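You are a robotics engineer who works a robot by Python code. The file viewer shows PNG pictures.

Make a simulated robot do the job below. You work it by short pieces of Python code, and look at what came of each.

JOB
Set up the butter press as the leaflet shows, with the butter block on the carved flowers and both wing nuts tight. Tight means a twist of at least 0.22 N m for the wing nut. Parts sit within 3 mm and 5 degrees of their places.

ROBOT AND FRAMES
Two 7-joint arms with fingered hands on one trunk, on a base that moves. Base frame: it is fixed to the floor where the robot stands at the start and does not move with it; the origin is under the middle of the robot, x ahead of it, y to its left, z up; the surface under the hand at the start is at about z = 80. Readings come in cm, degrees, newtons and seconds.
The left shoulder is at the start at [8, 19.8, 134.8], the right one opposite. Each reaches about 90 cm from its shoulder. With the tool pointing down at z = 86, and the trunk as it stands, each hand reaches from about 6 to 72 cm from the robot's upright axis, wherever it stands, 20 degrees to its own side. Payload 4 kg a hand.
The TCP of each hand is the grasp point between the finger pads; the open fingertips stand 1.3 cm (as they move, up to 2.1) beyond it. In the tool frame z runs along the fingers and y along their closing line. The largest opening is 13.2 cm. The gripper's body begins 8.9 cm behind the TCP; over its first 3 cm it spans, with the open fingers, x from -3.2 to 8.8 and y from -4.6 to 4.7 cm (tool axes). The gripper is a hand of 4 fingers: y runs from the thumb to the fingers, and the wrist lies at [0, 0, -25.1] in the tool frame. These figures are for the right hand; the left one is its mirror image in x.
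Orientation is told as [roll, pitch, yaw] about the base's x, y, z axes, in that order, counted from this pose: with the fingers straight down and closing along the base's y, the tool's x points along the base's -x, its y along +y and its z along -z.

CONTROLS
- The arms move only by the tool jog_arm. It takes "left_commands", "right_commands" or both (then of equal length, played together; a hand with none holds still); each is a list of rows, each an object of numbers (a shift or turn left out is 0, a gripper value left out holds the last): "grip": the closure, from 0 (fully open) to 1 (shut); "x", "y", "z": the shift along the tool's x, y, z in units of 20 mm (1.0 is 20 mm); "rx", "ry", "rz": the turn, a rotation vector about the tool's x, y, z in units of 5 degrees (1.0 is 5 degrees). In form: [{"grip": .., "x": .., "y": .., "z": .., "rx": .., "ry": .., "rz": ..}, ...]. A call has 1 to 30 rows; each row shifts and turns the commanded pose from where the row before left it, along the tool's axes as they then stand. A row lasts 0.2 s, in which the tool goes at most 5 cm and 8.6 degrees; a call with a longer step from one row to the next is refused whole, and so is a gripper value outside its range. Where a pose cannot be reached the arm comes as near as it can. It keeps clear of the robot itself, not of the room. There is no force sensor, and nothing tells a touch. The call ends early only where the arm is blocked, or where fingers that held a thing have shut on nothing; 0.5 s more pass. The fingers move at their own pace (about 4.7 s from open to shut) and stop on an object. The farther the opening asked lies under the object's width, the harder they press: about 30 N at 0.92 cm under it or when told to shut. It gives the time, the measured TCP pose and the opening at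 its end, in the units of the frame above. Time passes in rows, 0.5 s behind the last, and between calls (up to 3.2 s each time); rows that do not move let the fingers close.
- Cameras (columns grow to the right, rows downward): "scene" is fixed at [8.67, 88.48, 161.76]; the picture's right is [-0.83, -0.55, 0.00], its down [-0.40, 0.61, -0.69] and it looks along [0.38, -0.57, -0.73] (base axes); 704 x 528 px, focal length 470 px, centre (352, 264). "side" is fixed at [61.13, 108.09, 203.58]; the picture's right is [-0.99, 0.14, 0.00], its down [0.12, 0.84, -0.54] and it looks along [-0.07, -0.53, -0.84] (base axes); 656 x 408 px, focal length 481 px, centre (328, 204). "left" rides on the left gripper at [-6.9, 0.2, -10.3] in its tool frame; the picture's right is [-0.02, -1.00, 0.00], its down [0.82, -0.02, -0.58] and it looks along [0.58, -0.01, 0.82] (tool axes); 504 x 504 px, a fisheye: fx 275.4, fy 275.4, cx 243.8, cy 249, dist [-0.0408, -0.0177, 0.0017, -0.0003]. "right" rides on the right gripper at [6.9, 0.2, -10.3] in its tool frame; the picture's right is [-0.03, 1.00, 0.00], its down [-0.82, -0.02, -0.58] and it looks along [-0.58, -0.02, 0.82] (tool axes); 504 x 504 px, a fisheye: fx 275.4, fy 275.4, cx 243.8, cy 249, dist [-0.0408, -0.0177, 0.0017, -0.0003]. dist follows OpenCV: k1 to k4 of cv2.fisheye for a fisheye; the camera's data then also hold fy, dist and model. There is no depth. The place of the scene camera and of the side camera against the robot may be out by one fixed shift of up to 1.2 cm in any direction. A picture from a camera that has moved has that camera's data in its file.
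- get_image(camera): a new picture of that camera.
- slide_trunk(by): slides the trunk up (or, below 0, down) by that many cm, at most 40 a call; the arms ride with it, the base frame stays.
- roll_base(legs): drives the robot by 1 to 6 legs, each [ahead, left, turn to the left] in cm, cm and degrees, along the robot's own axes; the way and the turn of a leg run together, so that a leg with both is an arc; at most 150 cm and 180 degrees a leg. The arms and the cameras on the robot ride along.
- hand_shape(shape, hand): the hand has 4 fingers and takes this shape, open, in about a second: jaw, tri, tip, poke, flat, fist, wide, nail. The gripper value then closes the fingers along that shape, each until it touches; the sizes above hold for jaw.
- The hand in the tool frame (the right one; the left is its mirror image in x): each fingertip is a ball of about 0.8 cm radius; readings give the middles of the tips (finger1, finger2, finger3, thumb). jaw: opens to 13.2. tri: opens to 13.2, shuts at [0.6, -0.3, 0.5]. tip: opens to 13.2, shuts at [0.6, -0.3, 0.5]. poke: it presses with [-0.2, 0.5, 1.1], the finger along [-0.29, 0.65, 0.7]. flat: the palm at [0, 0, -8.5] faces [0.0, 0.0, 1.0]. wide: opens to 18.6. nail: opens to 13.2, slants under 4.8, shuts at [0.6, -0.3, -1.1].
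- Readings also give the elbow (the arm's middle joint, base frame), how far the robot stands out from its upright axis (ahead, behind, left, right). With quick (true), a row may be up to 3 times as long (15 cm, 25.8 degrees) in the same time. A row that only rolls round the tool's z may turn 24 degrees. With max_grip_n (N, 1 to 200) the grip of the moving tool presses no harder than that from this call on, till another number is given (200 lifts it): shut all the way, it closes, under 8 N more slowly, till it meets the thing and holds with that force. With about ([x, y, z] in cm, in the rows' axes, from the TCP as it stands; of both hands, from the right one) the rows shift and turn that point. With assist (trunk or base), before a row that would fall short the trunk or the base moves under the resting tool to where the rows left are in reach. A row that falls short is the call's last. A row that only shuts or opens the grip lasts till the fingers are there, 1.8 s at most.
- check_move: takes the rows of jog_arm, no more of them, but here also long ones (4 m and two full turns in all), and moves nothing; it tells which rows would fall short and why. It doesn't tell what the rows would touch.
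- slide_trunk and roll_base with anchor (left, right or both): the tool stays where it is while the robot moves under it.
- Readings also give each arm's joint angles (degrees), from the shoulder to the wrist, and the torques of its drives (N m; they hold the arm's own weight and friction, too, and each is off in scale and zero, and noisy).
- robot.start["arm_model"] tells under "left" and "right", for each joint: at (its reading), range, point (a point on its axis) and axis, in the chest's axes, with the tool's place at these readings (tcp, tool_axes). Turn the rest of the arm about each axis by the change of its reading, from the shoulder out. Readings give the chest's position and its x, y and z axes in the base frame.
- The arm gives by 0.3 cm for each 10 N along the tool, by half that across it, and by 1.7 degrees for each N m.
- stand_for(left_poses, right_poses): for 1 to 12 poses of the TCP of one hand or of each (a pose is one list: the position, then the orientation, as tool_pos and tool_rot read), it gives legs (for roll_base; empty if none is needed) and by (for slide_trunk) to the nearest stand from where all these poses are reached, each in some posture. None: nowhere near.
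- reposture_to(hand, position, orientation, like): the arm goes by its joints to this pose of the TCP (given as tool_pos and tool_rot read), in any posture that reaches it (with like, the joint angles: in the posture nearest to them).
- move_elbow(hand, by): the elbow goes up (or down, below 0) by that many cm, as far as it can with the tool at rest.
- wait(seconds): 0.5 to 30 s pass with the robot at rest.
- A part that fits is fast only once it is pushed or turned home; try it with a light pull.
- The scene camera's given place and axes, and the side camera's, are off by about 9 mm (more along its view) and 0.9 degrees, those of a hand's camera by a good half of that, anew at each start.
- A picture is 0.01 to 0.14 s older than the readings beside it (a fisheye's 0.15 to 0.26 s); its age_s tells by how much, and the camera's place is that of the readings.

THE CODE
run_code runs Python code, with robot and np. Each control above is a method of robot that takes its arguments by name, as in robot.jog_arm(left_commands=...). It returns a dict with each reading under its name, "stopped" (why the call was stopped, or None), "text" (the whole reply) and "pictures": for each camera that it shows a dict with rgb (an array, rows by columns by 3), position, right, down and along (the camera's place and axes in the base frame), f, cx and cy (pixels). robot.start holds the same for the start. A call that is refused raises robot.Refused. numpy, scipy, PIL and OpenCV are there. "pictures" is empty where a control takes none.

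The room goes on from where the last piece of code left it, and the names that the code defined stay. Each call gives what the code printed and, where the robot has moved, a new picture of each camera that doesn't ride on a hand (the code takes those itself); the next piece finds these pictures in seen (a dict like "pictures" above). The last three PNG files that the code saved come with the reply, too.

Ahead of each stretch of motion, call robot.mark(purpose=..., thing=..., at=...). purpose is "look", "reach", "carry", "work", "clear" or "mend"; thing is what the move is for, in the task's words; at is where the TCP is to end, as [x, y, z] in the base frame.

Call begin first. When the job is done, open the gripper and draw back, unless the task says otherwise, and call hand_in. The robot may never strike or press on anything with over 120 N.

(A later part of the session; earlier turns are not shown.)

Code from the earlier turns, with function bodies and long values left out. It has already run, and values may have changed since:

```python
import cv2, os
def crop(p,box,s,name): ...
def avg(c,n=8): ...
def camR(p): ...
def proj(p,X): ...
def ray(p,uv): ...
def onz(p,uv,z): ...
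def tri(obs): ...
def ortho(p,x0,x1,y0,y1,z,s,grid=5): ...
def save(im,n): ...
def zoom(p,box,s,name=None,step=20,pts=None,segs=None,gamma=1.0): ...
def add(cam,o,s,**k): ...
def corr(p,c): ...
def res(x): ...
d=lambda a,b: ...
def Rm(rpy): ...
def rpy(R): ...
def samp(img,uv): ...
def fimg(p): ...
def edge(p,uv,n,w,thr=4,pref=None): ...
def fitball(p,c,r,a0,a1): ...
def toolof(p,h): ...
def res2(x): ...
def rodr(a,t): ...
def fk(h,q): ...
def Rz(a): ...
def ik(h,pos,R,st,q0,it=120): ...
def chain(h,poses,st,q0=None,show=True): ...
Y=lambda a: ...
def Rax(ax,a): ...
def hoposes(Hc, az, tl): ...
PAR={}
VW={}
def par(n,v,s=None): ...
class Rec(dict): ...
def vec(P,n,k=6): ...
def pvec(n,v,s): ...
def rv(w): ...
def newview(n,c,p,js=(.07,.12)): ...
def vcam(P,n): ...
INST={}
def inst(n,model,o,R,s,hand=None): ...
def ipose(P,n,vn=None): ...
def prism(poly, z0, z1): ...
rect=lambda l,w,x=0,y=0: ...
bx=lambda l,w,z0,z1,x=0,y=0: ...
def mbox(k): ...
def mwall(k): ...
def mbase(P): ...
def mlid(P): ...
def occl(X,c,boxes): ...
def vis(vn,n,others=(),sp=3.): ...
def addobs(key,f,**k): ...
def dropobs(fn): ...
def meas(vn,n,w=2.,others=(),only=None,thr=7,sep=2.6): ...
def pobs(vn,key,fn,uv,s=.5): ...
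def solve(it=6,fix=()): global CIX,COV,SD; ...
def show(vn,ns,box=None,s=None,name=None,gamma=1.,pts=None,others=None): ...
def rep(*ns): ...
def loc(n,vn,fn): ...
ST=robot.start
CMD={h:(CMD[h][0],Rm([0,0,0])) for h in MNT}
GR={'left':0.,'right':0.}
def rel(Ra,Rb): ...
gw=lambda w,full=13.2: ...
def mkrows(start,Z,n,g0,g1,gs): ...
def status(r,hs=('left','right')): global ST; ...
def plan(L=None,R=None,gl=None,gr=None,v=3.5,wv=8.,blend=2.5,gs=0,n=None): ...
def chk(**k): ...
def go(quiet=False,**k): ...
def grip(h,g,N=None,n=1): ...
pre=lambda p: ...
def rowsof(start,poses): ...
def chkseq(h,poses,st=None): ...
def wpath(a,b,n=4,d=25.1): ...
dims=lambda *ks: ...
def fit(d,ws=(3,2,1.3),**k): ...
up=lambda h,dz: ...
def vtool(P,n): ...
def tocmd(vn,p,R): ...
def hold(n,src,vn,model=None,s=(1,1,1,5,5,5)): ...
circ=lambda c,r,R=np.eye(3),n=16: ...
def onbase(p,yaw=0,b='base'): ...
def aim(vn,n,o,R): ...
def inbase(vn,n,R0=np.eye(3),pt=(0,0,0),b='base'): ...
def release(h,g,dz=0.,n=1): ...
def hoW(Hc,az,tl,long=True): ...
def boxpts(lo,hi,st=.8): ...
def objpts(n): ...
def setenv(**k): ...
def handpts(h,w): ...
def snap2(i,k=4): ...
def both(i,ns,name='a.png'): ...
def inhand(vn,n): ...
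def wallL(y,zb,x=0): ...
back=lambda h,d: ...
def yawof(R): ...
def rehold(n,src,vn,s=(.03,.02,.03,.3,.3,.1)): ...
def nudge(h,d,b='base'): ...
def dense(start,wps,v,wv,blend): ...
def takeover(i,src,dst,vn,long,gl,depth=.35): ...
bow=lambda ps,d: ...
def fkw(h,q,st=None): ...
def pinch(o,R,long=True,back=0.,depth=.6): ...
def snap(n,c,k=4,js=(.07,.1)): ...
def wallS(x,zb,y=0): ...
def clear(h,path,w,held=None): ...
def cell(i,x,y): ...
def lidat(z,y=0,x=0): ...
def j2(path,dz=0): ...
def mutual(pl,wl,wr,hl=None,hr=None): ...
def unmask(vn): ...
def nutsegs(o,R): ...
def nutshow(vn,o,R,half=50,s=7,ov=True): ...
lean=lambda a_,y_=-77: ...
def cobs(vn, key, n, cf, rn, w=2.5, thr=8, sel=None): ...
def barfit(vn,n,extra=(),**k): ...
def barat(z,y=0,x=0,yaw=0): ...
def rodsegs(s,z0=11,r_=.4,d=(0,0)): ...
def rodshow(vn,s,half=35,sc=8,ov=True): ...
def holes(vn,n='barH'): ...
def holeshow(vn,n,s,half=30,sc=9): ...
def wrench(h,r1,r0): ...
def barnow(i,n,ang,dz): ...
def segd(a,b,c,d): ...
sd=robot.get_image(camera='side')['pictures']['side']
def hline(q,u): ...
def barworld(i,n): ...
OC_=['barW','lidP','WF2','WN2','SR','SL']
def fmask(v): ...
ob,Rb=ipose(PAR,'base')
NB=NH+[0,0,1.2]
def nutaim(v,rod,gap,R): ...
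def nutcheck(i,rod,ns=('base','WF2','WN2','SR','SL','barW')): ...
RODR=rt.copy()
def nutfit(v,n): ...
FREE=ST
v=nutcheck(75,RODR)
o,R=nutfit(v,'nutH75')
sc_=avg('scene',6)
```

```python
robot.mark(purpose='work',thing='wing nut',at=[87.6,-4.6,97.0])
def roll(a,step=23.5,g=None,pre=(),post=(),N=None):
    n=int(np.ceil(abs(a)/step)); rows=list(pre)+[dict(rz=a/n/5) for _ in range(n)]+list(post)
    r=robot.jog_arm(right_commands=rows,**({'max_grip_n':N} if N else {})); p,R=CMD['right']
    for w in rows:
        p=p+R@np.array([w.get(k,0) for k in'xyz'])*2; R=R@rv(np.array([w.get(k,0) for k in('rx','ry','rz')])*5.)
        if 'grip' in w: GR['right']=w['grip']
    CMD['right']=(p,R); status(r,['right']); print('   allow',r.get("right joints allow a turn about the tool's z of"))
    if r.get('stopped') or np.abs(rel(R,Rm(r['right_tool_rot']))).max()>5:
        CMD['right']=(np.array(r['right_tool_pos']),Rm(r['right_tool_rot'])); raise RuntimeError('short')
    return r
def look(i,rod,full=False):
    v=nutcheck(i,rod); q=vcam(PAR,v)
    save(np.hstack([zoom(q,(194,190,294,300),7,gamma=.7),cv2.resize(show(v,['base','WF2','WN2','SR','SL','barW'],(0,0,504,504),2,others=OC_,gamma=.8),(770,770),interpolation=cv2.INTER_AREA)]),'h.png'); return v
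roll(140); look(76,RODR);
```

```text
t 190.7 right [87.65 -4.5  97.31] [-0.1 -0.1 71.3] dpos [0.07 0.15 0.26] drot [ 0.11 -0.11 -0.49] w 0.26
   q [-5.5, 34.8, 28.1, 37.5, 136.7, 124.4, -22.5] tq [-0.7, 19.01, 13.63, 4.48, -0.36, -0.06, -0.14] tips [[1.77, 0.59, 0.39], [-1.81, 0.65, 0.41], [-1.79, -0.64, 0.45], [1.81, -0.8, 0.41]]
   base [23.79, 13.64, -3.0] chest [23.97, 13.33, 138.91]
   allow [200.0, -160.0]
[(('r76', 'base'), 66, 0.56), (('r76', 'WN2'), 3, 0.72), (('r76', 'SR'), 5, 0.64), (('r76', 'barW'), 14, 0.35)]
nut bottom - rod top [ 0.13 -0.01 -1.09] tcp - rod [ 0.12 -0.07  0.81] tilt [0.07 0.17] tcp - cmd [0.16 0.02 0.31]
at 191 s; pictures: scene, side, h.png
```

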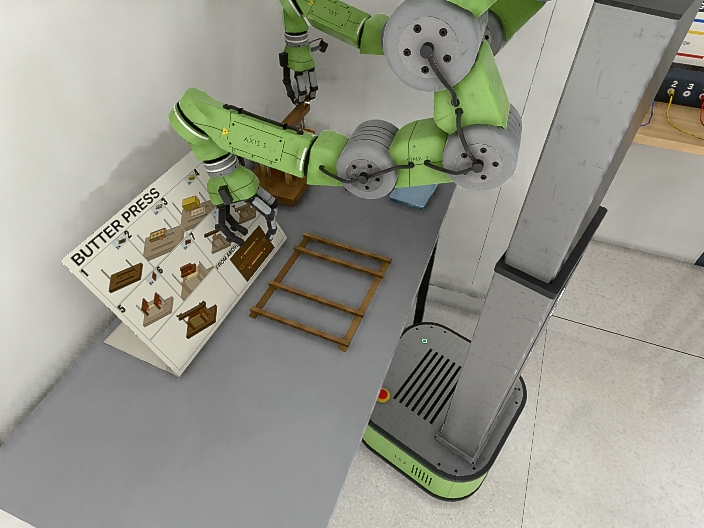

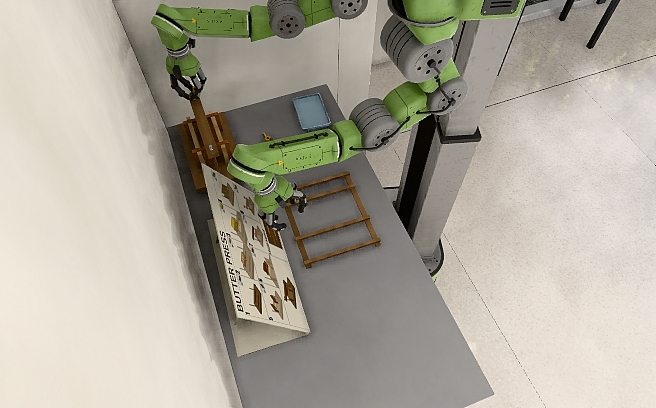

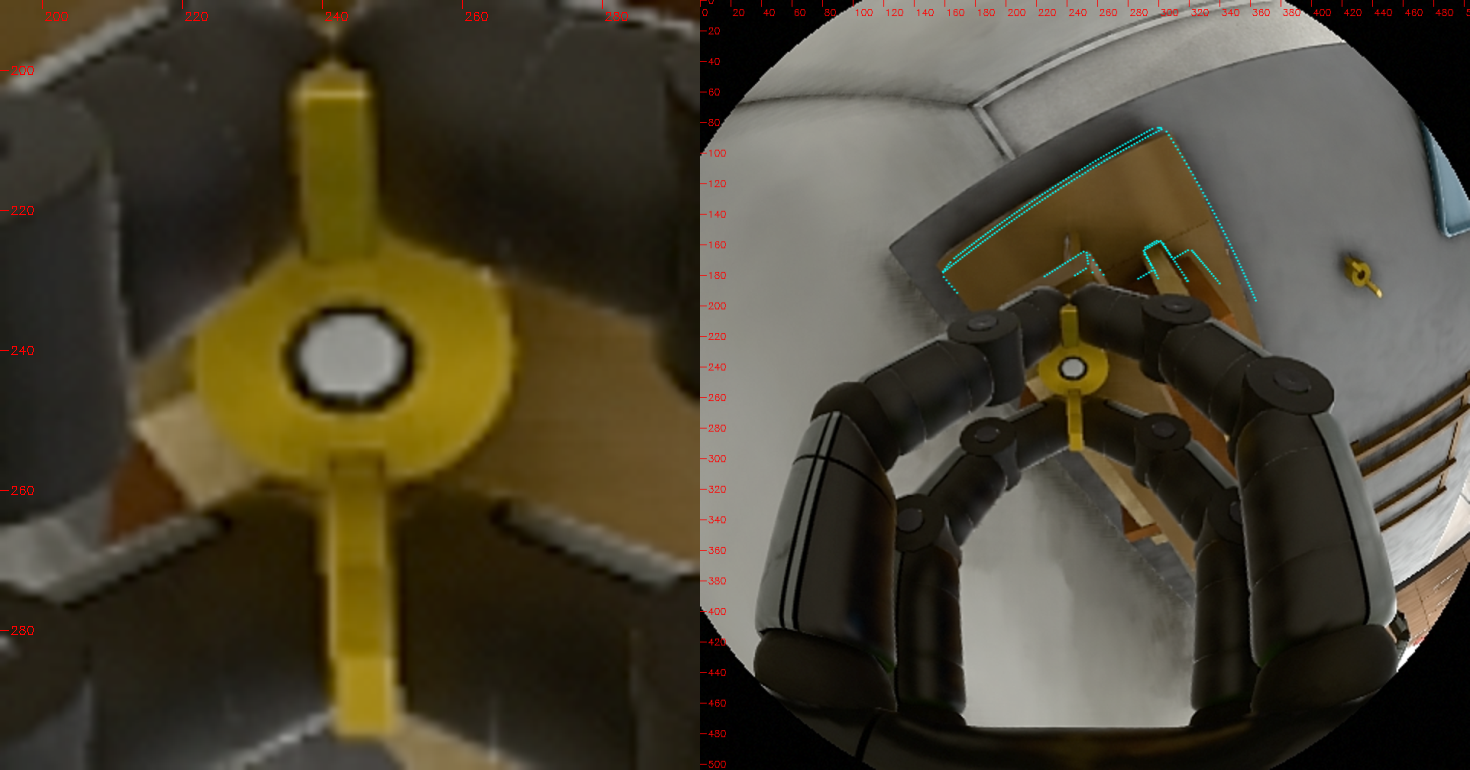

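```python
dropobs(lambda k:k[0]=='r76')
def fmask(v):
    m=np.ones((504,504),np.uint8)
    cv2.fillPoly(m,[np.array([(0,0),(504,0),(504,300),(425,235),(345,185),(260,180),(215,180),(150,195),(65,250),(0,400)]),np.array([(175,420),(175,330),(215,303),(280,303),(315,335),(315,420)])],0); VW[v]['mask']=m
v='r76'; fmask(v); pvec('v'+v,np.zeros(6),[.3]*3+[.8]*3)
im0=show(v,['base','WF2','WN2','SR','SL','barW'],(130,60,400,400),2.8,others=OC_,gamma=.8)
fit({v:['base','WF2','WN2','SR','SL','barW']},ws=(5,3,2,1.2),others=OC_,thr=4); print(vec(PAR,'v'+v))
t,Q=vtool(PAR,v); print(t+Q@NB-RODR,np.degrees(Q[:2,2]))
save(np.hstack([im0,show(v,['base','WF2','WN2','SR','SL','barW'],(130,60,400,400),2.8,others=OC_,gamma=.8)]),'r.png')
sd2=avg('side',6)
save(np.hstack([zoom(sd,(170,95,250,200),8,gamma=.7),zoom(sd2,(170,95,250,200),8,gamma=.7)]),'s.png')
```

```text
[(('r76', 'base'), 65, 0.47), (('r76', 'WF2'), 9, 0.74), (('r76', 'WN2'), 17, 0.21), (('r76', 'SR'), 9, 0.35), (('r76', 'SL'), 6, 0.35), (('r76', 'barW'), 14, 0.36)]
[ 0.04 -0.31  0.58 -0.35  0.6   1.01]
[ 0.09 -0.22 -0.54] [-0.52 -0.19]
at 191 s; pictures: r.png, s.png
```

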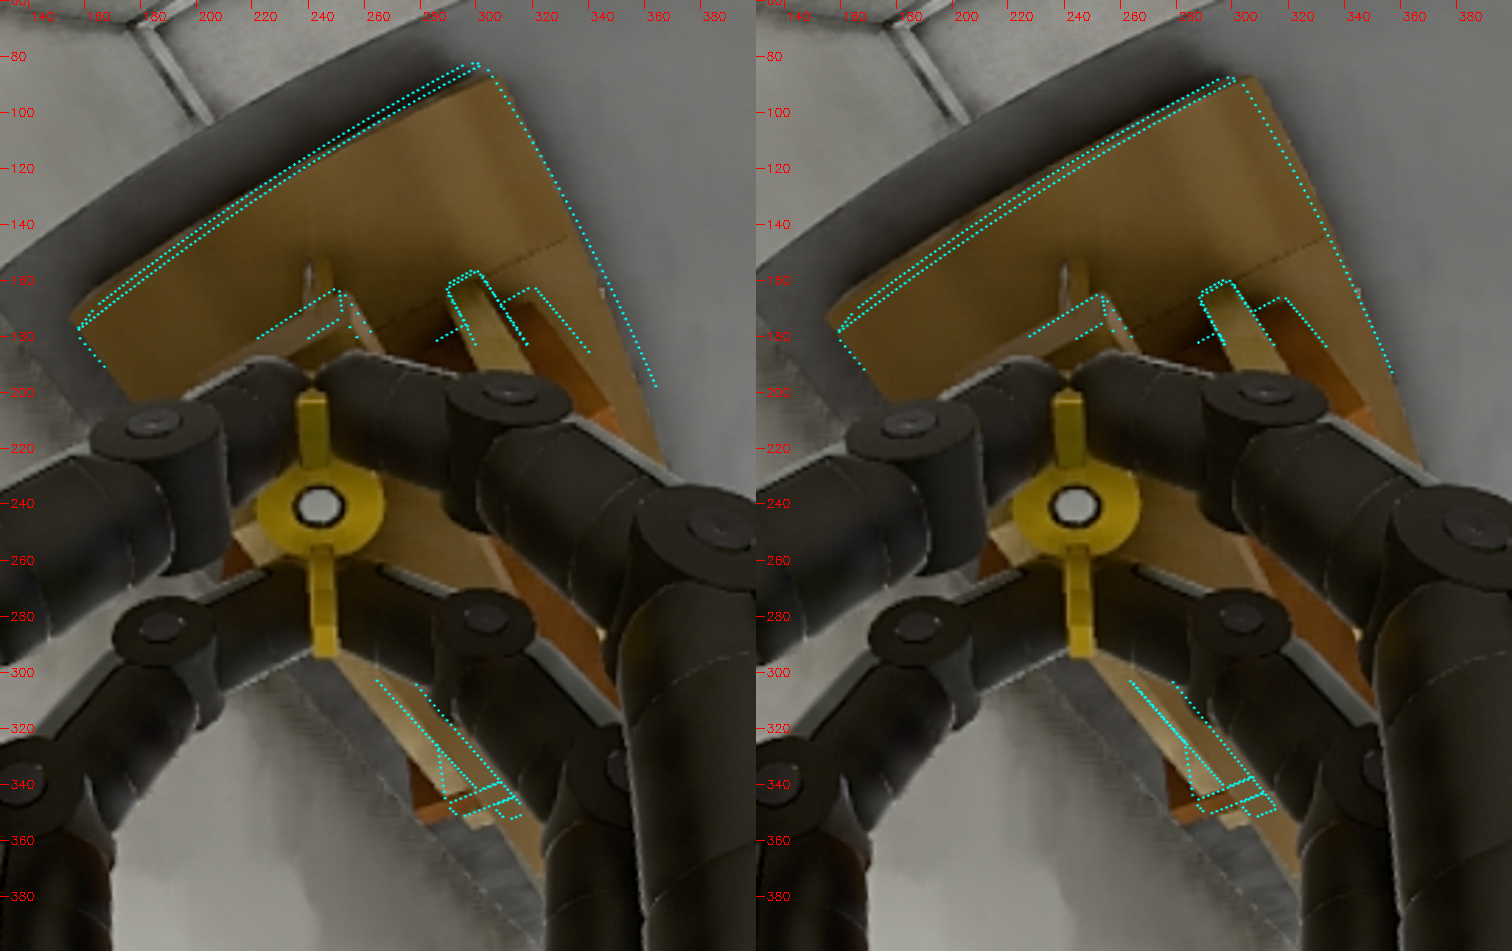

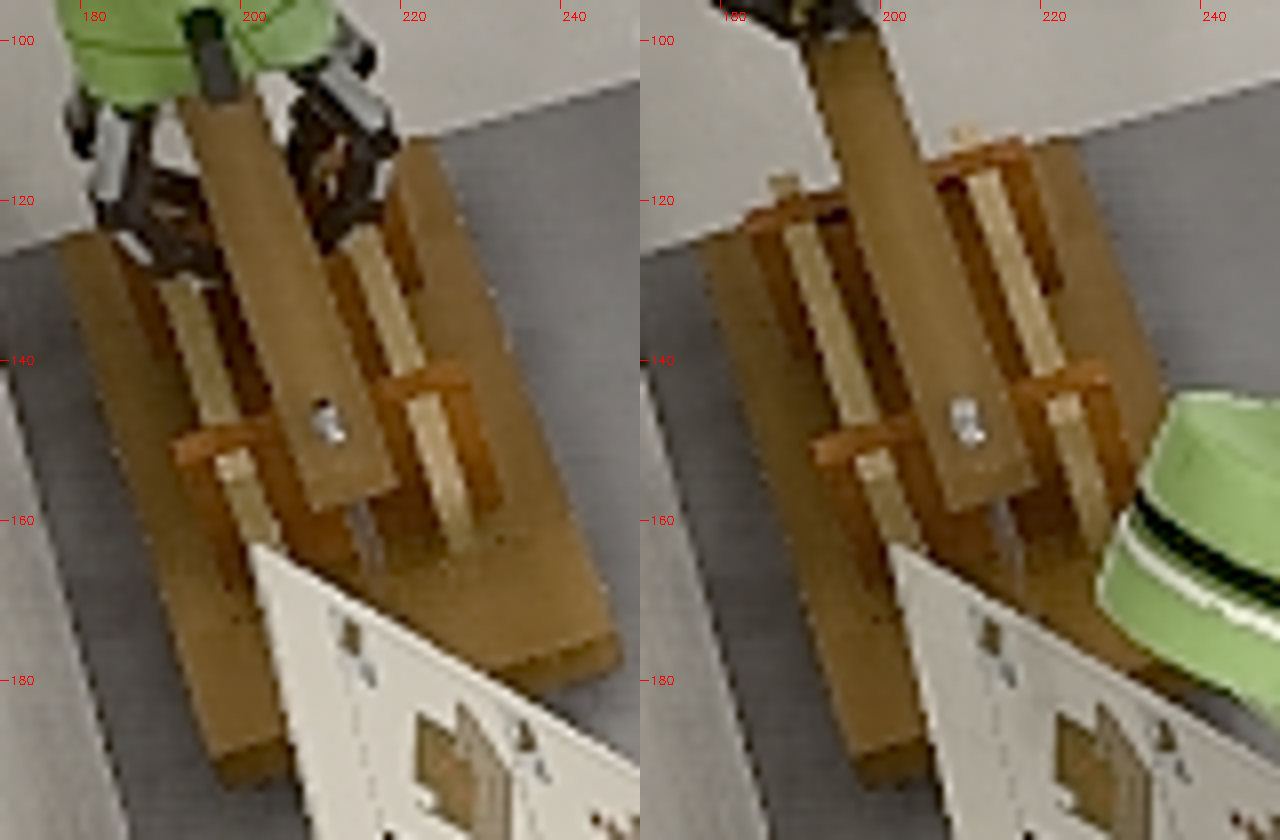

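```python
dropobs(lambda k:k[0]=='r76'); solve()
look(77,RODR)
def tipdepth(v,u0=(243.5,241)):
    # hub-top centre and rod-tip centre along the view; gives rod tip height over the hub top
    q=vcam(PAR,v); t,Q=vtool(PAR,v); p=VW[v]['p']; out=[]
    for r_,sel,w in((1.02,lambda a:np.abs(np.sin(a))>.45,2.5),(.43,lambda a:a>-1,1.2)):
        pass
    im=p['rgb'].astype(float); x0,y0=int(u0[0])-16,int(u0[1])-16; c=im[y0:y0+36,x0:x0+33]
    b=c[...,2]; m=(b>.5*(b.max()+np.median(b))); ys,xs=np.nonzero(m); print('rod tip px',xs.mean()+x0+.5,ys.mean()+y0+.5,m.sum())
for v in('r75','r77'): tipdepth(v); nutfit(v,'nutT'+v)
```

```text
[(('r77', 'base'), 66, 0.53), (('r77', 'WF2'), 13, 0.58), (('r77', 'WN2'), 3, 0.64), (('r77', 'SR'), 5, 0.21), (('r77', 'SL'), 7, 0.47), (('r77', 'barW'), 17, 0.46)]
nut bottom - rod top [ 0.12  0.   -1.11] tcp - rod [ 0.11 -0.06  0.79] tilt [0.06 0.17] tcp - cmd [0.15 0.04 0.29]
rod tip px 242.67073170731706 245.21951219512195 164
nutTr75 [-0.09  0.01  0.7 ] px [243.81 241.39]
rod tip px 244.17768595041323 240.9214876033058 121
nutTr77 [-0.09  0.02  0.68] px [244.22 241.48]
at 191 s; pictures: h.png
```

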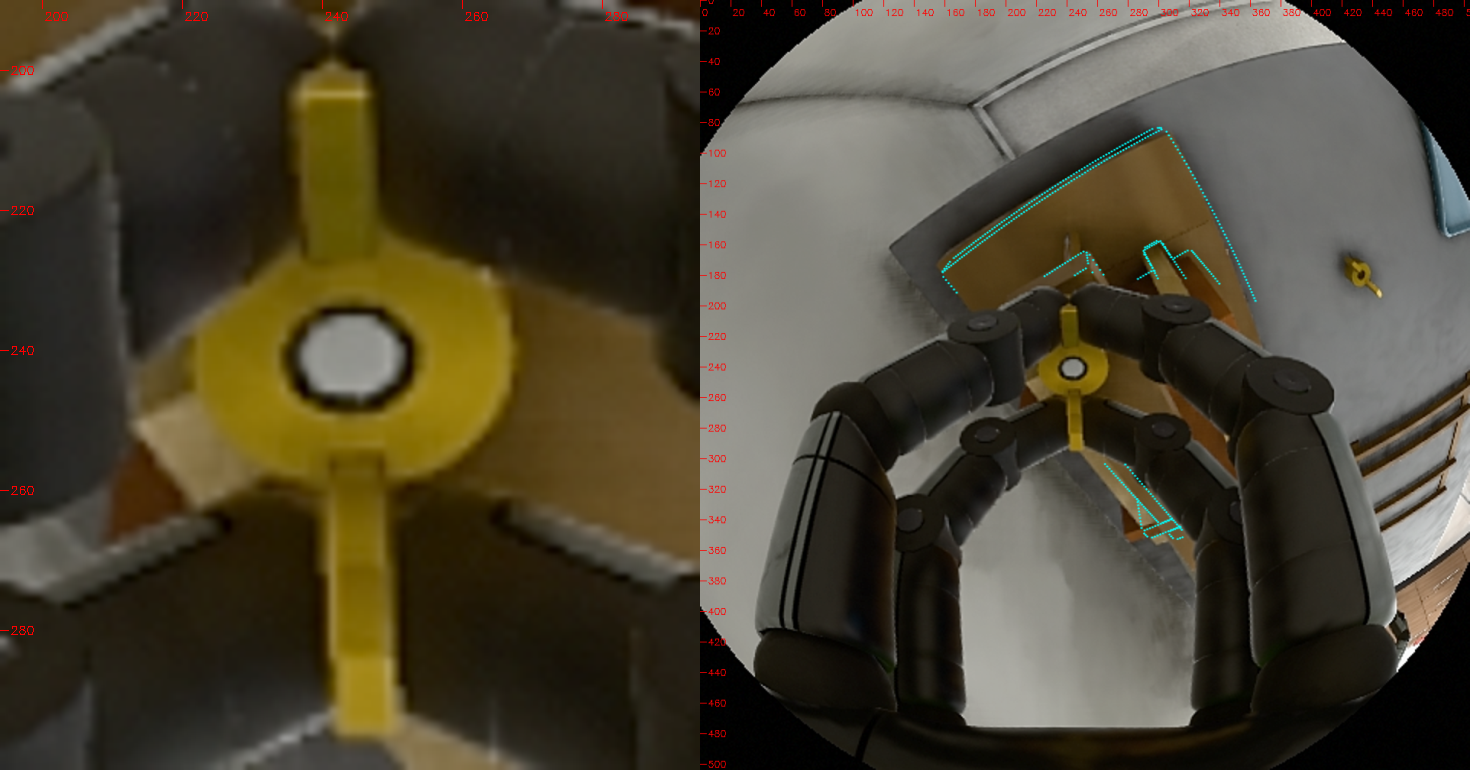

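```python
dropobs(lambda k:k[0]=='r77'); solve()
roll(188,post=[{}]); v=look(78,RODR)
def tipdepth(v):
    o,R=nutfit(v,'nutT'+v); u=proj(vcam(PAR,v),o); im=VW[v]['p']['rgb'].astype(float)
    yy,xx=np.mgrid[:504,:504]+.5; sel=((xx-u[0])/11)**2+((yy-u[1]-2)/13)**2<1; b=im[...,2]*sel; m=np.clip((b/np.percentile(b[sel],90)-.5)/.35,0,1)
    c=np.array([(m*xx).sum(),(m*yy).sum()])/m.sum(); print(v,'tip px',c,'over hub top cm',round((c[1]-u[1])/11.9,3),m.sum().round()); dropobs(lambda k:k[0]==v and k[1].startswith('nutT'))
for v in('r75','r77','r78'): tipdepth(v)
```

```text
t 192.8 right [87.53 -4.51 97.08] [   0.1   -0.1 -117.2] dpos [-0.05  0.14  0.03] drot [-0.11 -0.09  0.01] w 0.26
   q [-5.6, 42.1, 7.5, 54.9, 131.9, 131.6, 161.4] tq [-1.81, 20.67, 15.56, 6.33, 0.35, -0.11, -0.16] tips [[1.77, 0.59, 0.39], [-1.81, 0.65, 0.41], [-1.79, -0.64, 0.45], [1.81, -0.71, 0.41]]
   base [23.78, 13.63, -3.1] chest [23.96, 13.29, 138.91]
   allow [10.0, -340.0]
[(('r78', 'base'), 61, 0.61), (('r78', 'WF2'), 55, 0.47), (('r78', 'WN2'), 5, 1.08), (('r78', 'SR'), 35, 0.36), (('r78', 'SL'), 14, 0.4), (('r78', 'barW'), 37, 0.61)]
nut bottom - rod top [-0.22 -0.03 -1.48] tcp - rod [-0.2   0.03  0.42] tilt [-0.04 -0.1 ] tcp - cmd [-0.16  0.13 -0.08]
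nutTr75 [-0.14  0.01  0.75] px [243.86 241.6 ]
r75 tip px [243.82 240.49] over hub top cm -0.093 115.0
nutTr77 [-0.13  0.02  0.74] px [244.25 241.64]
r77 tip px [244.15 240.96] over hub top cm -0.057 115.0
nutTr78 [-0.05  0.01  0.67] px [243.98 240.93]
r78 tip px [243.84 241.26] over hub top cm 0.028 120.0
at 193 s; pictures: scene, side, h.png
```

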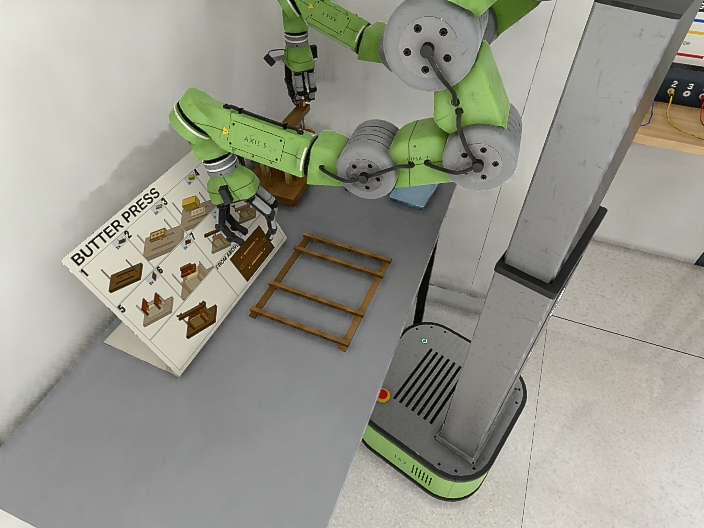

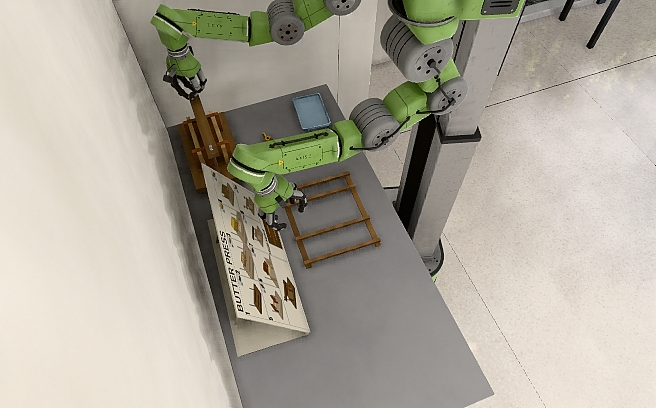

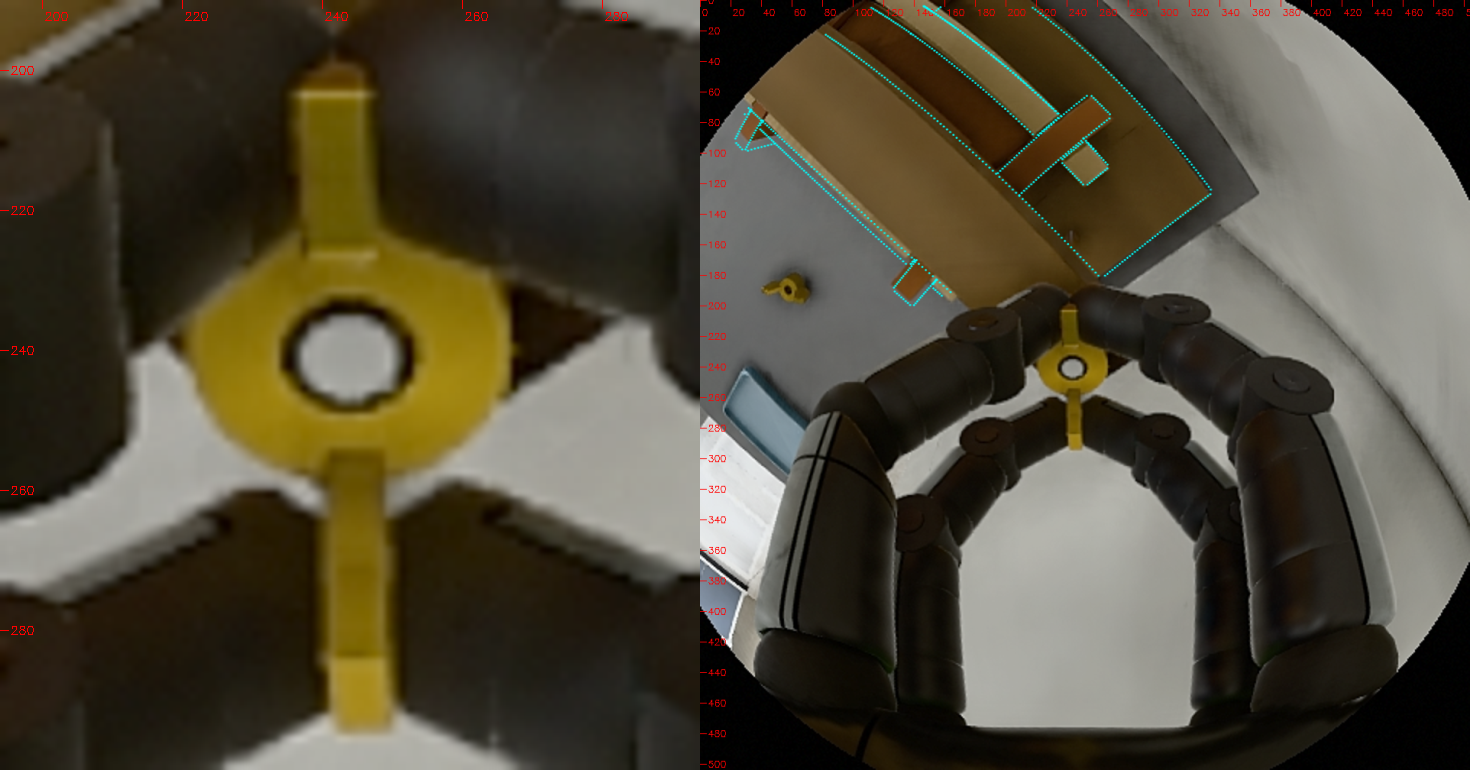

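```python
dropobs(lambda k:k[0]=='r78'); solve()
PITCH=.125
def screw(a,post=()):
    n=int(np.ceil(abs(a)/23.5)); dz=PITCH*a/360
    return roll(a-8,pre=[dict(rz=8/5,z=dz/2)],post=post)
roll(-327,pre=[{'grip':gw(4.3)}],post=[{}])
snap('r79','right'); save(zoom(vcam(PAR,'r79'),(140,140,350,350),5,gamma=.7),'r.png')
```

```text
t 197.5 right [87.49 -4.68 97.2 ] [   0.2    0.1 -149.8] dpos [-0.09 -0.03  0.15] drot [-0.2   0.11 -0.39] w 4.33
   q [-5.6, 31.9, 43.3, 18.9, 141.7, 115.1, -156.1] tq [-1.59, 21.08, 16.89, 6.25, 0.11, 0.23, -0.23] tips [[1.83, 2.99, 0.49], [-1.73, 2.88, 0.51], [-1.8, -2.96, 0.49], [1.91, -2.86, 0.47]]
   base [23.79, 13.63, -3.1] chest [23.96, 13.48, 138.8]
   allow [330.0, -20.0]
at 197 s; pictures: scene, side, r.png
```

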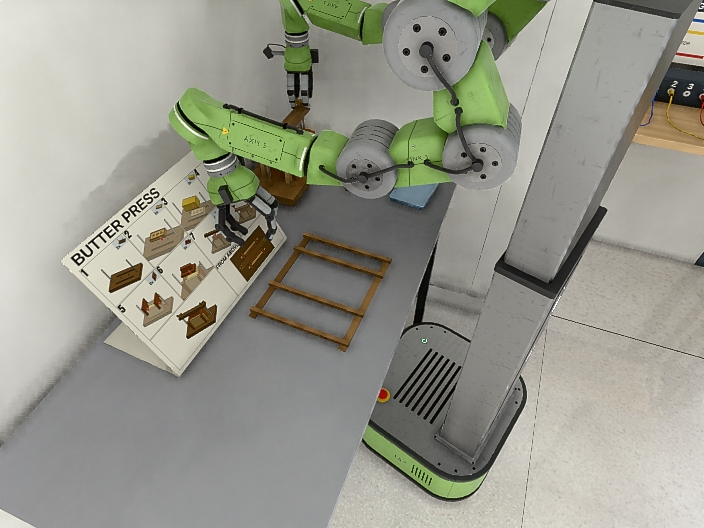

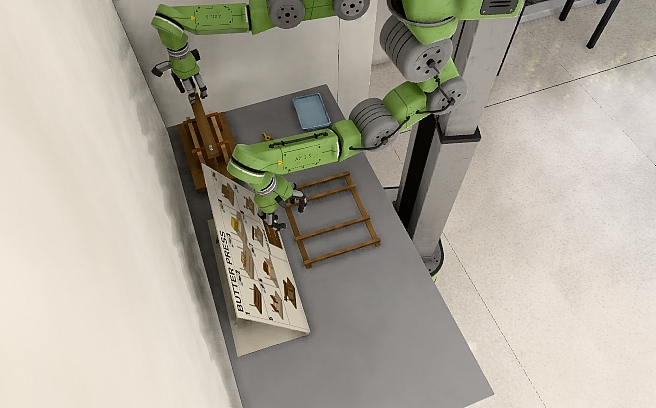

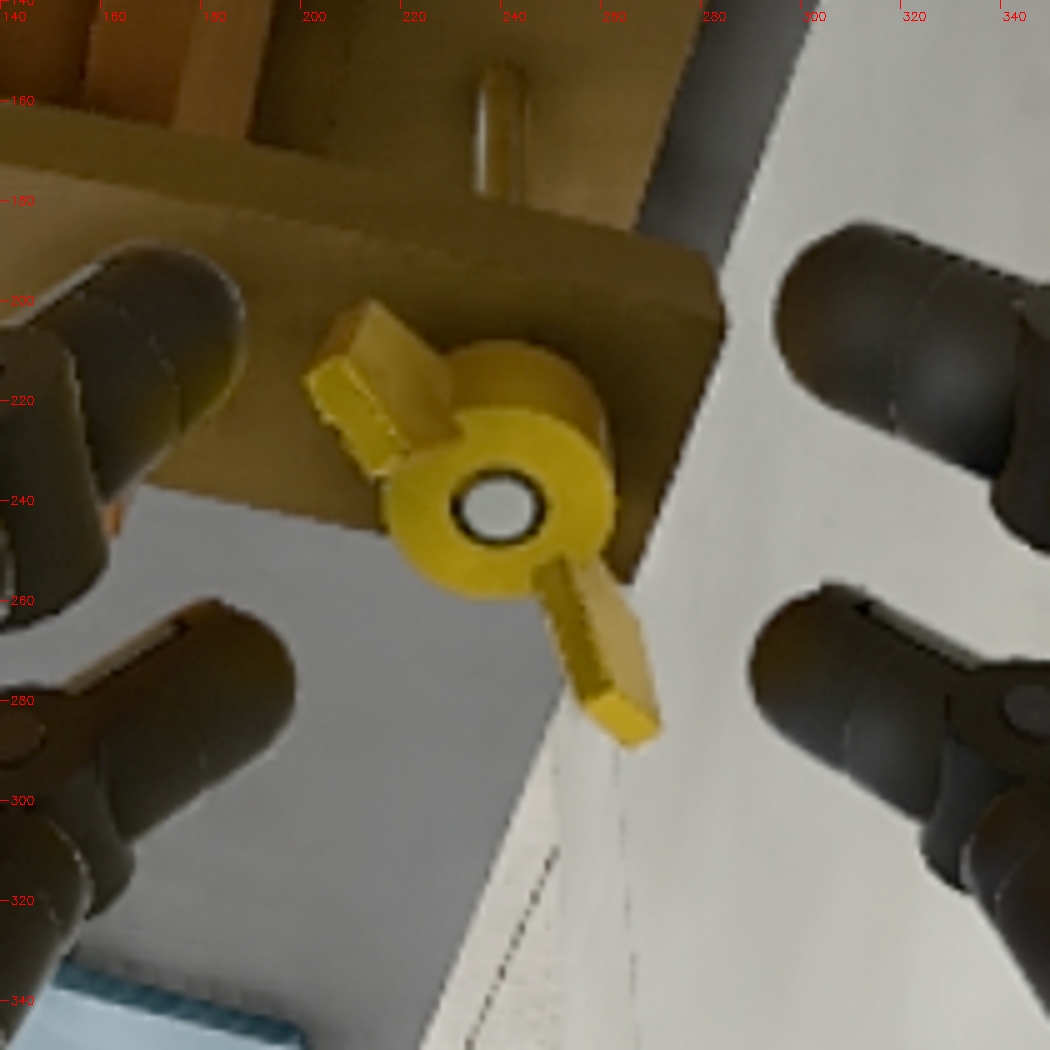

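```python
def tq7(n=6):
    return float(np.mean([robot.get_image(camera='right').get('right_joint torques',[np.nan]*7)[6] for _ in range(n)]))
def quick(i):
    snap(f'r{i}','right'); v=f'r{i}'; tipdepth(v); save(zoom(vcam(PAR,v),(140,140,350,350),4,gamma=.7),'r.png'); return v
r=roll(227,pre=[dict(rz=-8/5,y=-.04,z=.02),{'grip':1.},dict(rz=8/5,z=.04)])
print(tq7()); quick(80)
```

```text
t 202.7 right [87.7  -4.48 96.94] [ -0.1  -0.1 -17.1] dpos [0.16 0.1  0.01] drot [ 0.09 -0.11 -0.09] w 0.9
   q [-5.6, 38.6, 16.0, 48.3, 133.8, 128.8, 63.3] tq [-1.52, 21.43, 16.82, 7.57, 0.11, 0.67, -0.19] tips [[1.77, 0.12, 0.34], [-1.82, 1.28, 0.34], [-1.74, -0.16, 0.31], [1.8, -1.19, 0.3]]
   base [23.79, 13.63, -3.1] chest [24.07, 13.31, 138.78]
   allow [110.0, -240.0]
nan
nutTr80 [ 0.01 -0.01  0.37] px [243.31 243.69]
r80 tip px [243.42 245.21] over hub top cm 0.128 119.0
at 203 s; pictures: scene, side, r.png
```

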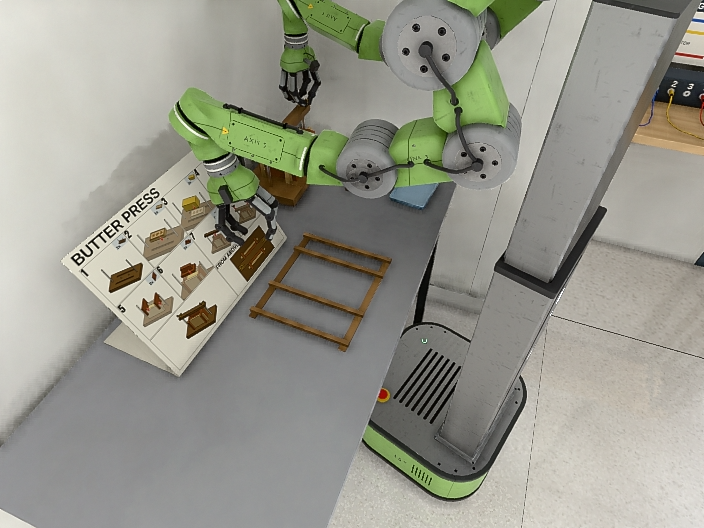

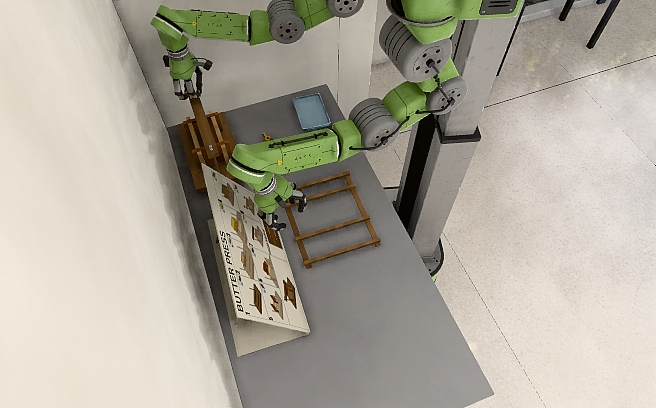

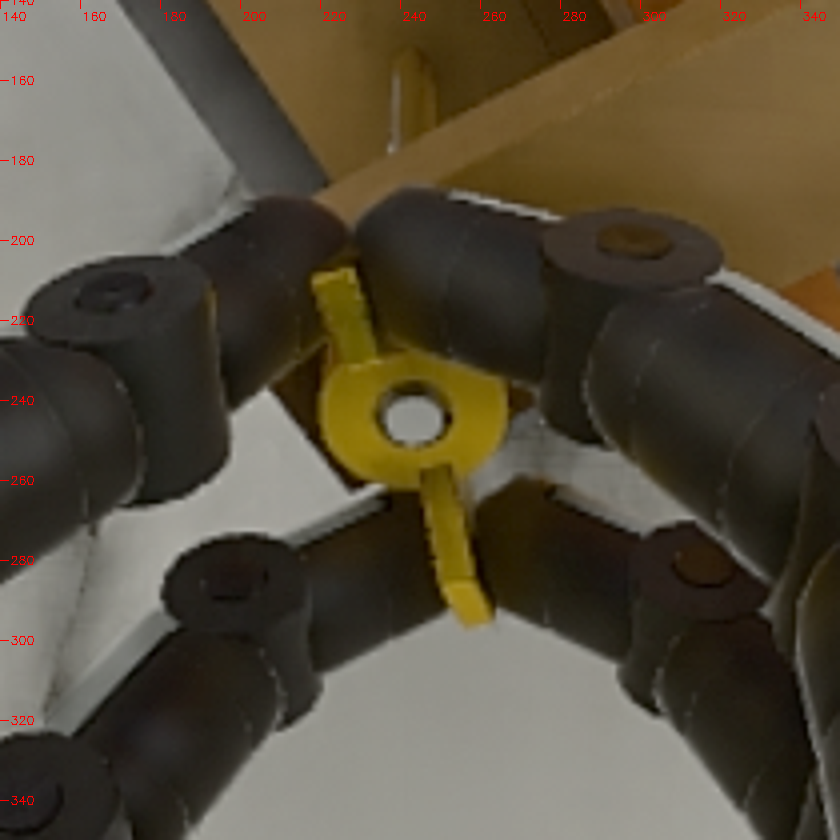

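```python
r=roll(102,post=[{},{}]); v=quick(81)
def barz(v,n):
    fmask(v); pvec('v'+v,np.zeros(6),[.1]*3+[.15,.15,2.])
    fit({v:['base','WF2','WN2','SR','SL']},ws=(5,3,2,1.2),others=OC_,thr=4); print(vec(PAR,'v'+v))
    inst(n,INST['barH']['m'],*barat(10.5),(.05,.04,1,.7,2,.2))
    for w in(4,2,1.2): meas(v,n,w,others=[n],thr=4); solve()
    holes(v,n); t,Q=vtool(PAR,v); print('tcp in base',(t-ob)@Rb); im=show(v,['base','WF2','WN2','SR','SL',n],(0,0,504,420),2.4,others=OC_[1:]+[n],gamma=.8); dropobs(lambda k:k[0]==v); return im
save(barz(v,'bar81'),'h.png')
```

```text
t 204.2 right [87.58 -4.67 96.9 ] [  -0.2    0.1 -119.2] dpos [ 0.04 -0.09 -0.03] drot [0.19 0.11 0.01] w 0.87
   q [-5.6, 42.4, 6.3, 55.5, 132.1, 131.4, 163.6] tq [-2.83, 24.45, 16.94, 8.58, 0.71, 0.44, -0.13] tips [[1.77, 0.12, 0.34], [-1.79, 1.31, 0.38], [-1.74, -0.16, 0.31], [1.8, -1.19, 0.3]]
   base [23.78, 13.63, -3.1] chest [24.08, 13.15, 138.74]
   allow [10.0, -350.0]
nutTr81 [-0.01 -0.01  0.4 ] px [243.48 243.63]
r81 tip px [243.04 245.49] over hub top cm 0.157 133.0
[(('r81', 'base'), 113, 0.23), (('r81', 'WF2'), 61, 0.2), (('r81', 'WN2'), 47, 0.13), (('r81', 'SR'), 67, 0.24), (('r81', 'SL'), 25, 0.24)]
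[-0.    0.02 -0.03 -0.04 -0.1   0.9 ]
bar81 in base [-11.04   0.04  10.5 ] rot [ 0.48  0.01 -0.06]
bar81 in base [11.03  0.02 10.5 ] rot [ 0.48  0.01 -0.06]
tcp in base [-11.05   0.04  13.98]
at 204 s; pictures: scene, side, r.png, h.png
```

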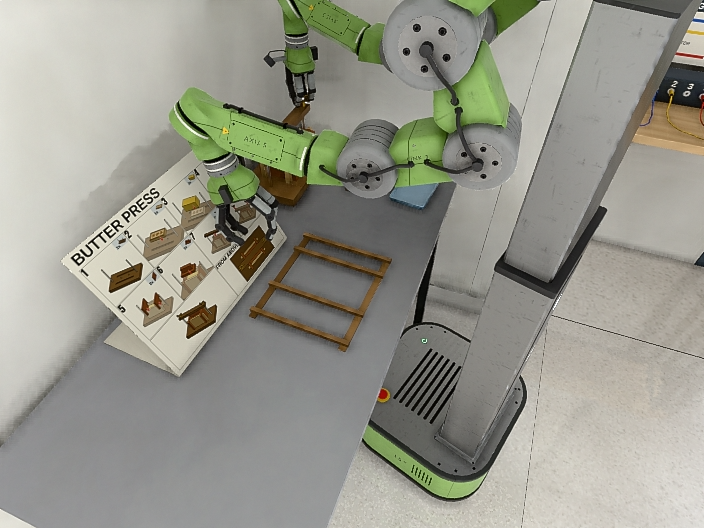

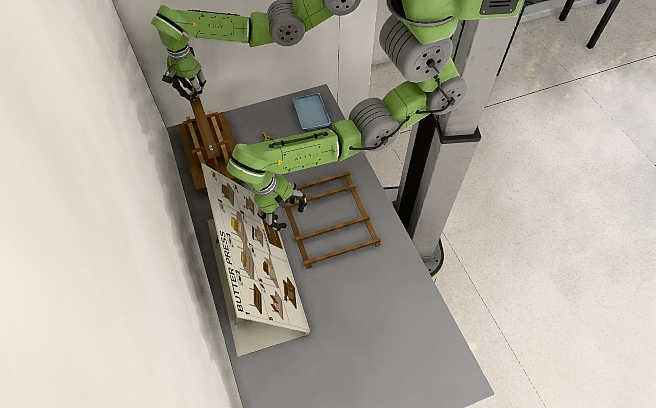

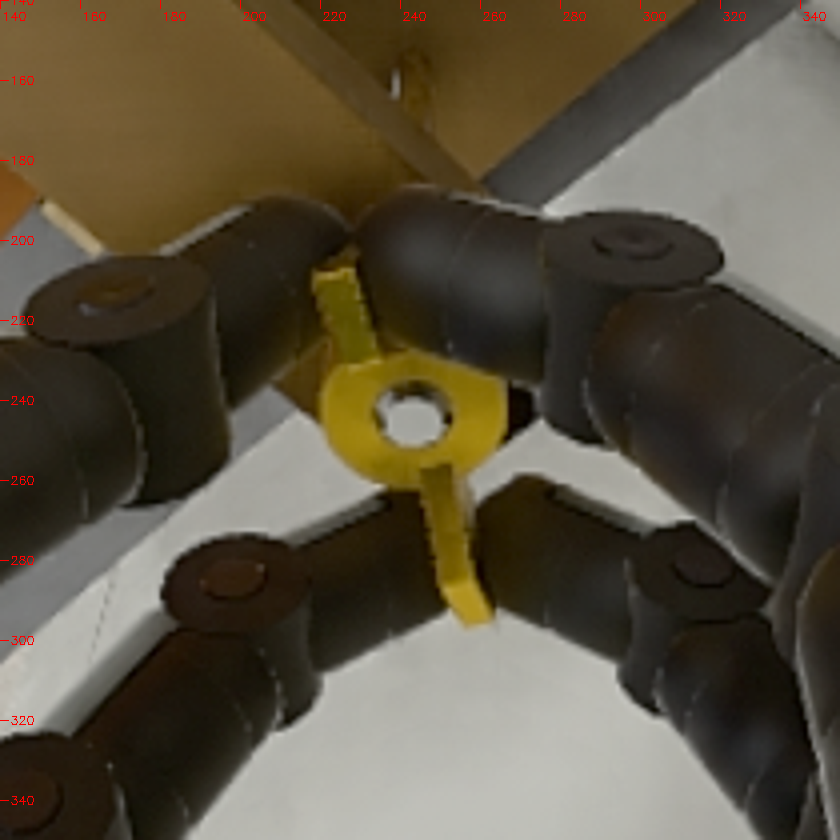

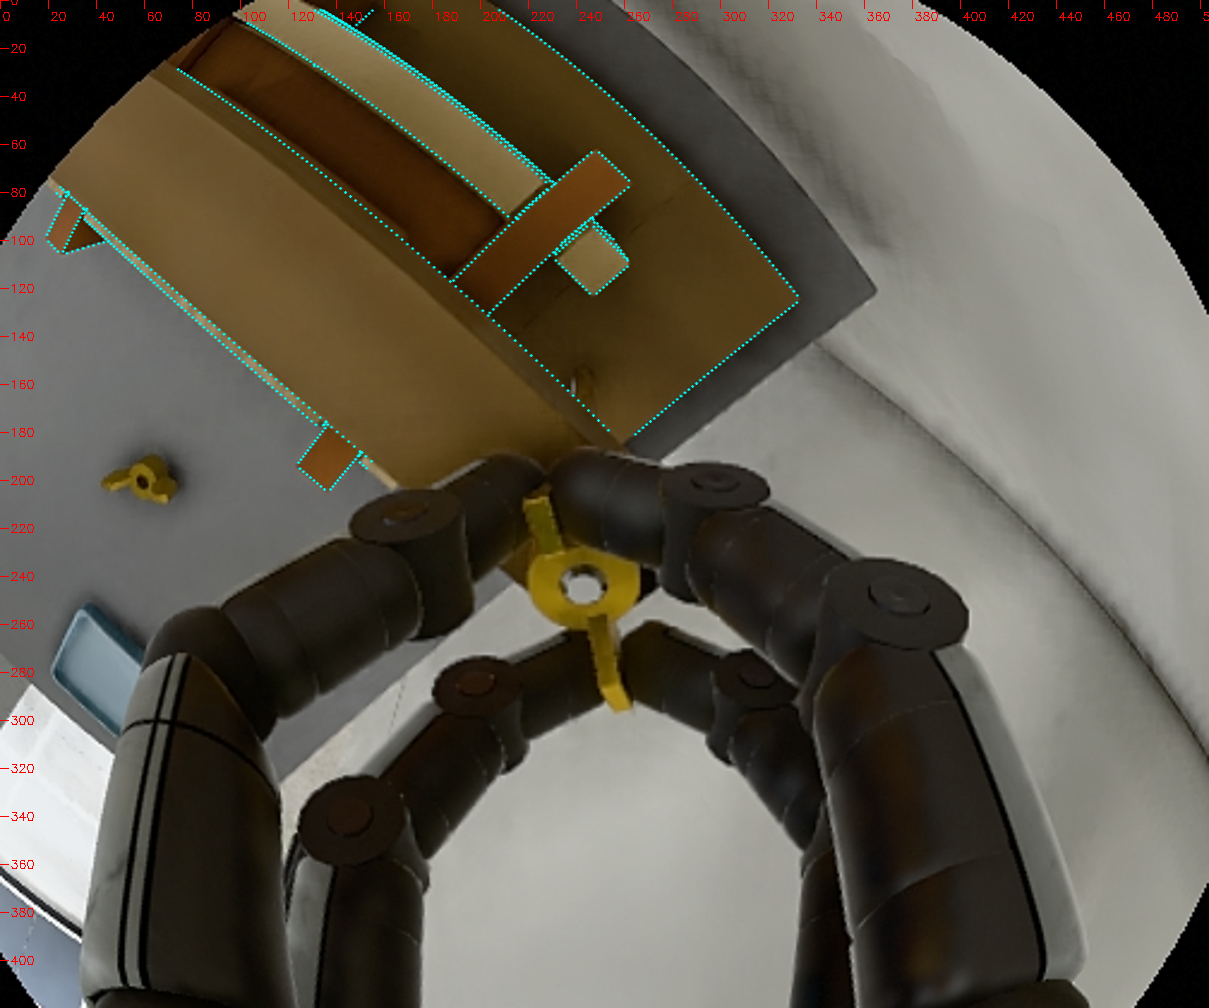

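```python
T0=-.18
def lag(r):
    t=np.array(r['right_fingertips']); return round(float(np.degrees(np.arctan2((t[1,1]+t[2,1])/2-(t[0,1]+t[3,1])/2,3.6))),1)
def feel(r): 
    d=rel(CMD['right'][1],Rm(r['right_tool_rot']))[2]; T_=r['right_joint torques'][6]-T0; print('   >> torque %.2f twist %.1f lag %.1f w %.2f'%(T_,d,lag(r),r['right_gripper_width'])); return T_,d
def allow(r): return 166-r['right_joint angles'][6]
roll(-203,pre=[{'grip':gw(4.3)}])
r=roll(62,pre=[{'grip':1.},dict(rz=8/5,z=.02)]); T_,d=feel(r)
while T_<.14 and d>-.9 and allow(r)>12:
    r=roll(min(70,allow(r))); T_,d=feel(r)
quick(82)
```

```text
t 207.8 right [87.55 -4.62 97.06] [ 0.1  0.  84.2] dpos [ 0.01 -0.04  0.13] drot [-0.09 -0.01 -0.39] w 4.27
   q [-5.6, 34.8, 27.8, 36.7, 137.0, 123.4, -34.7] tq [-1.26, 20.84, 15.82, 6.04, 0.2, 0.13, -0.2] tips [[1.77, 2.95, 0.45], [-1.8, 2.85, 0.51], [-1.76, -2.88, 0.48], [1.74, -2.85, 0.55]]
   base [23.79, 13.63, -3.1] chest [24.02, 13.29, 139.31]
   allow [210.0, -140.0]
t 211.3 right [87.47 -4.47 96.88] [-0.1  0.2 14. ] dpos [-0.07  0.11 -0.01] drot [ 0.1   0.19 -0.19] w 0.0
   q [-5.7, 37.0, 19.6, 44.9, 135.0, 126.8, 33.6] tq [-2.04, 20.58, 15.67, 6.02, 0.17, 0.49, -0.18] tips [[1.79, 0.81, 0.43], [-1.81, 0.46, 0.44], [-1.8, -0.85, 0.35], [1.79, -0.44, 0.48]]
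   base [23.79, 13.63, -3.0] chest [24.03, 13.27, 139.28]
   allow [140.0, -210.0]
   >> torque 0.00 twist -0.2 lag -6.0 w 0.00
t 212.4 right [87.48 -4.44 96.86] [ -0.3   0.1 -56.2] dpos [-0.06  0.14 -0.03] drot [0.29 0.1  0.01] w 0.0
   q [-5.6, 39.9, 12.2, 50.9, 133.6, 129.3, 102.0] tq [-0.66, 22.76, 16.25, 7.16, 0.12, 0.4, -0.11] tips [[1.79, 0.81, 0.43], [-1.81, 0.46, 0.44], [-1.8, -0.85, 0.35], [1.79, -0.44, 0.48]]
   base [23.79, 13.64, -3.0] chest [24.07, 13.29, 139.28]
   allow [70.0, -280.0]
   >> torque 0.07 twist 0.0 lag -6.0 w 0.00
t 213.4 right [87.51 -4.43 96.84] [   0.1   -0.1 -119.9] dpos [-0.03  0.15 -0.05] drot [-0.11 -0.09 -0.29] w 0.0
   q [-5.7, 42.0, 6.5, 55.3, 132.6, 130.4, 165.0] tq [-0.86, 22.4, 16.93, 7.99, -0.06, 0.24, -0.22] tips [[1.79, 0.81, 0.43], [-1.81, 0.46, 0.44], [-1.8, -0.85, 0.35], [1.79, -0.44, 0.48]]
   base [23.79, 13.64, -3.1] chest [24.05, 13.35, 139.32]
   allow [0.0, -350.0]
   >> torque -0.04 twist -0.3 lag -6.0 w 0.00
nutTr82 [-0.07  0.03  0.37] px [244.33 245.  ]
r82 tip px [244.07 247.83] over hub top cm 0.238 136.0
at 213 s; pictures: scene, side, r.png
```

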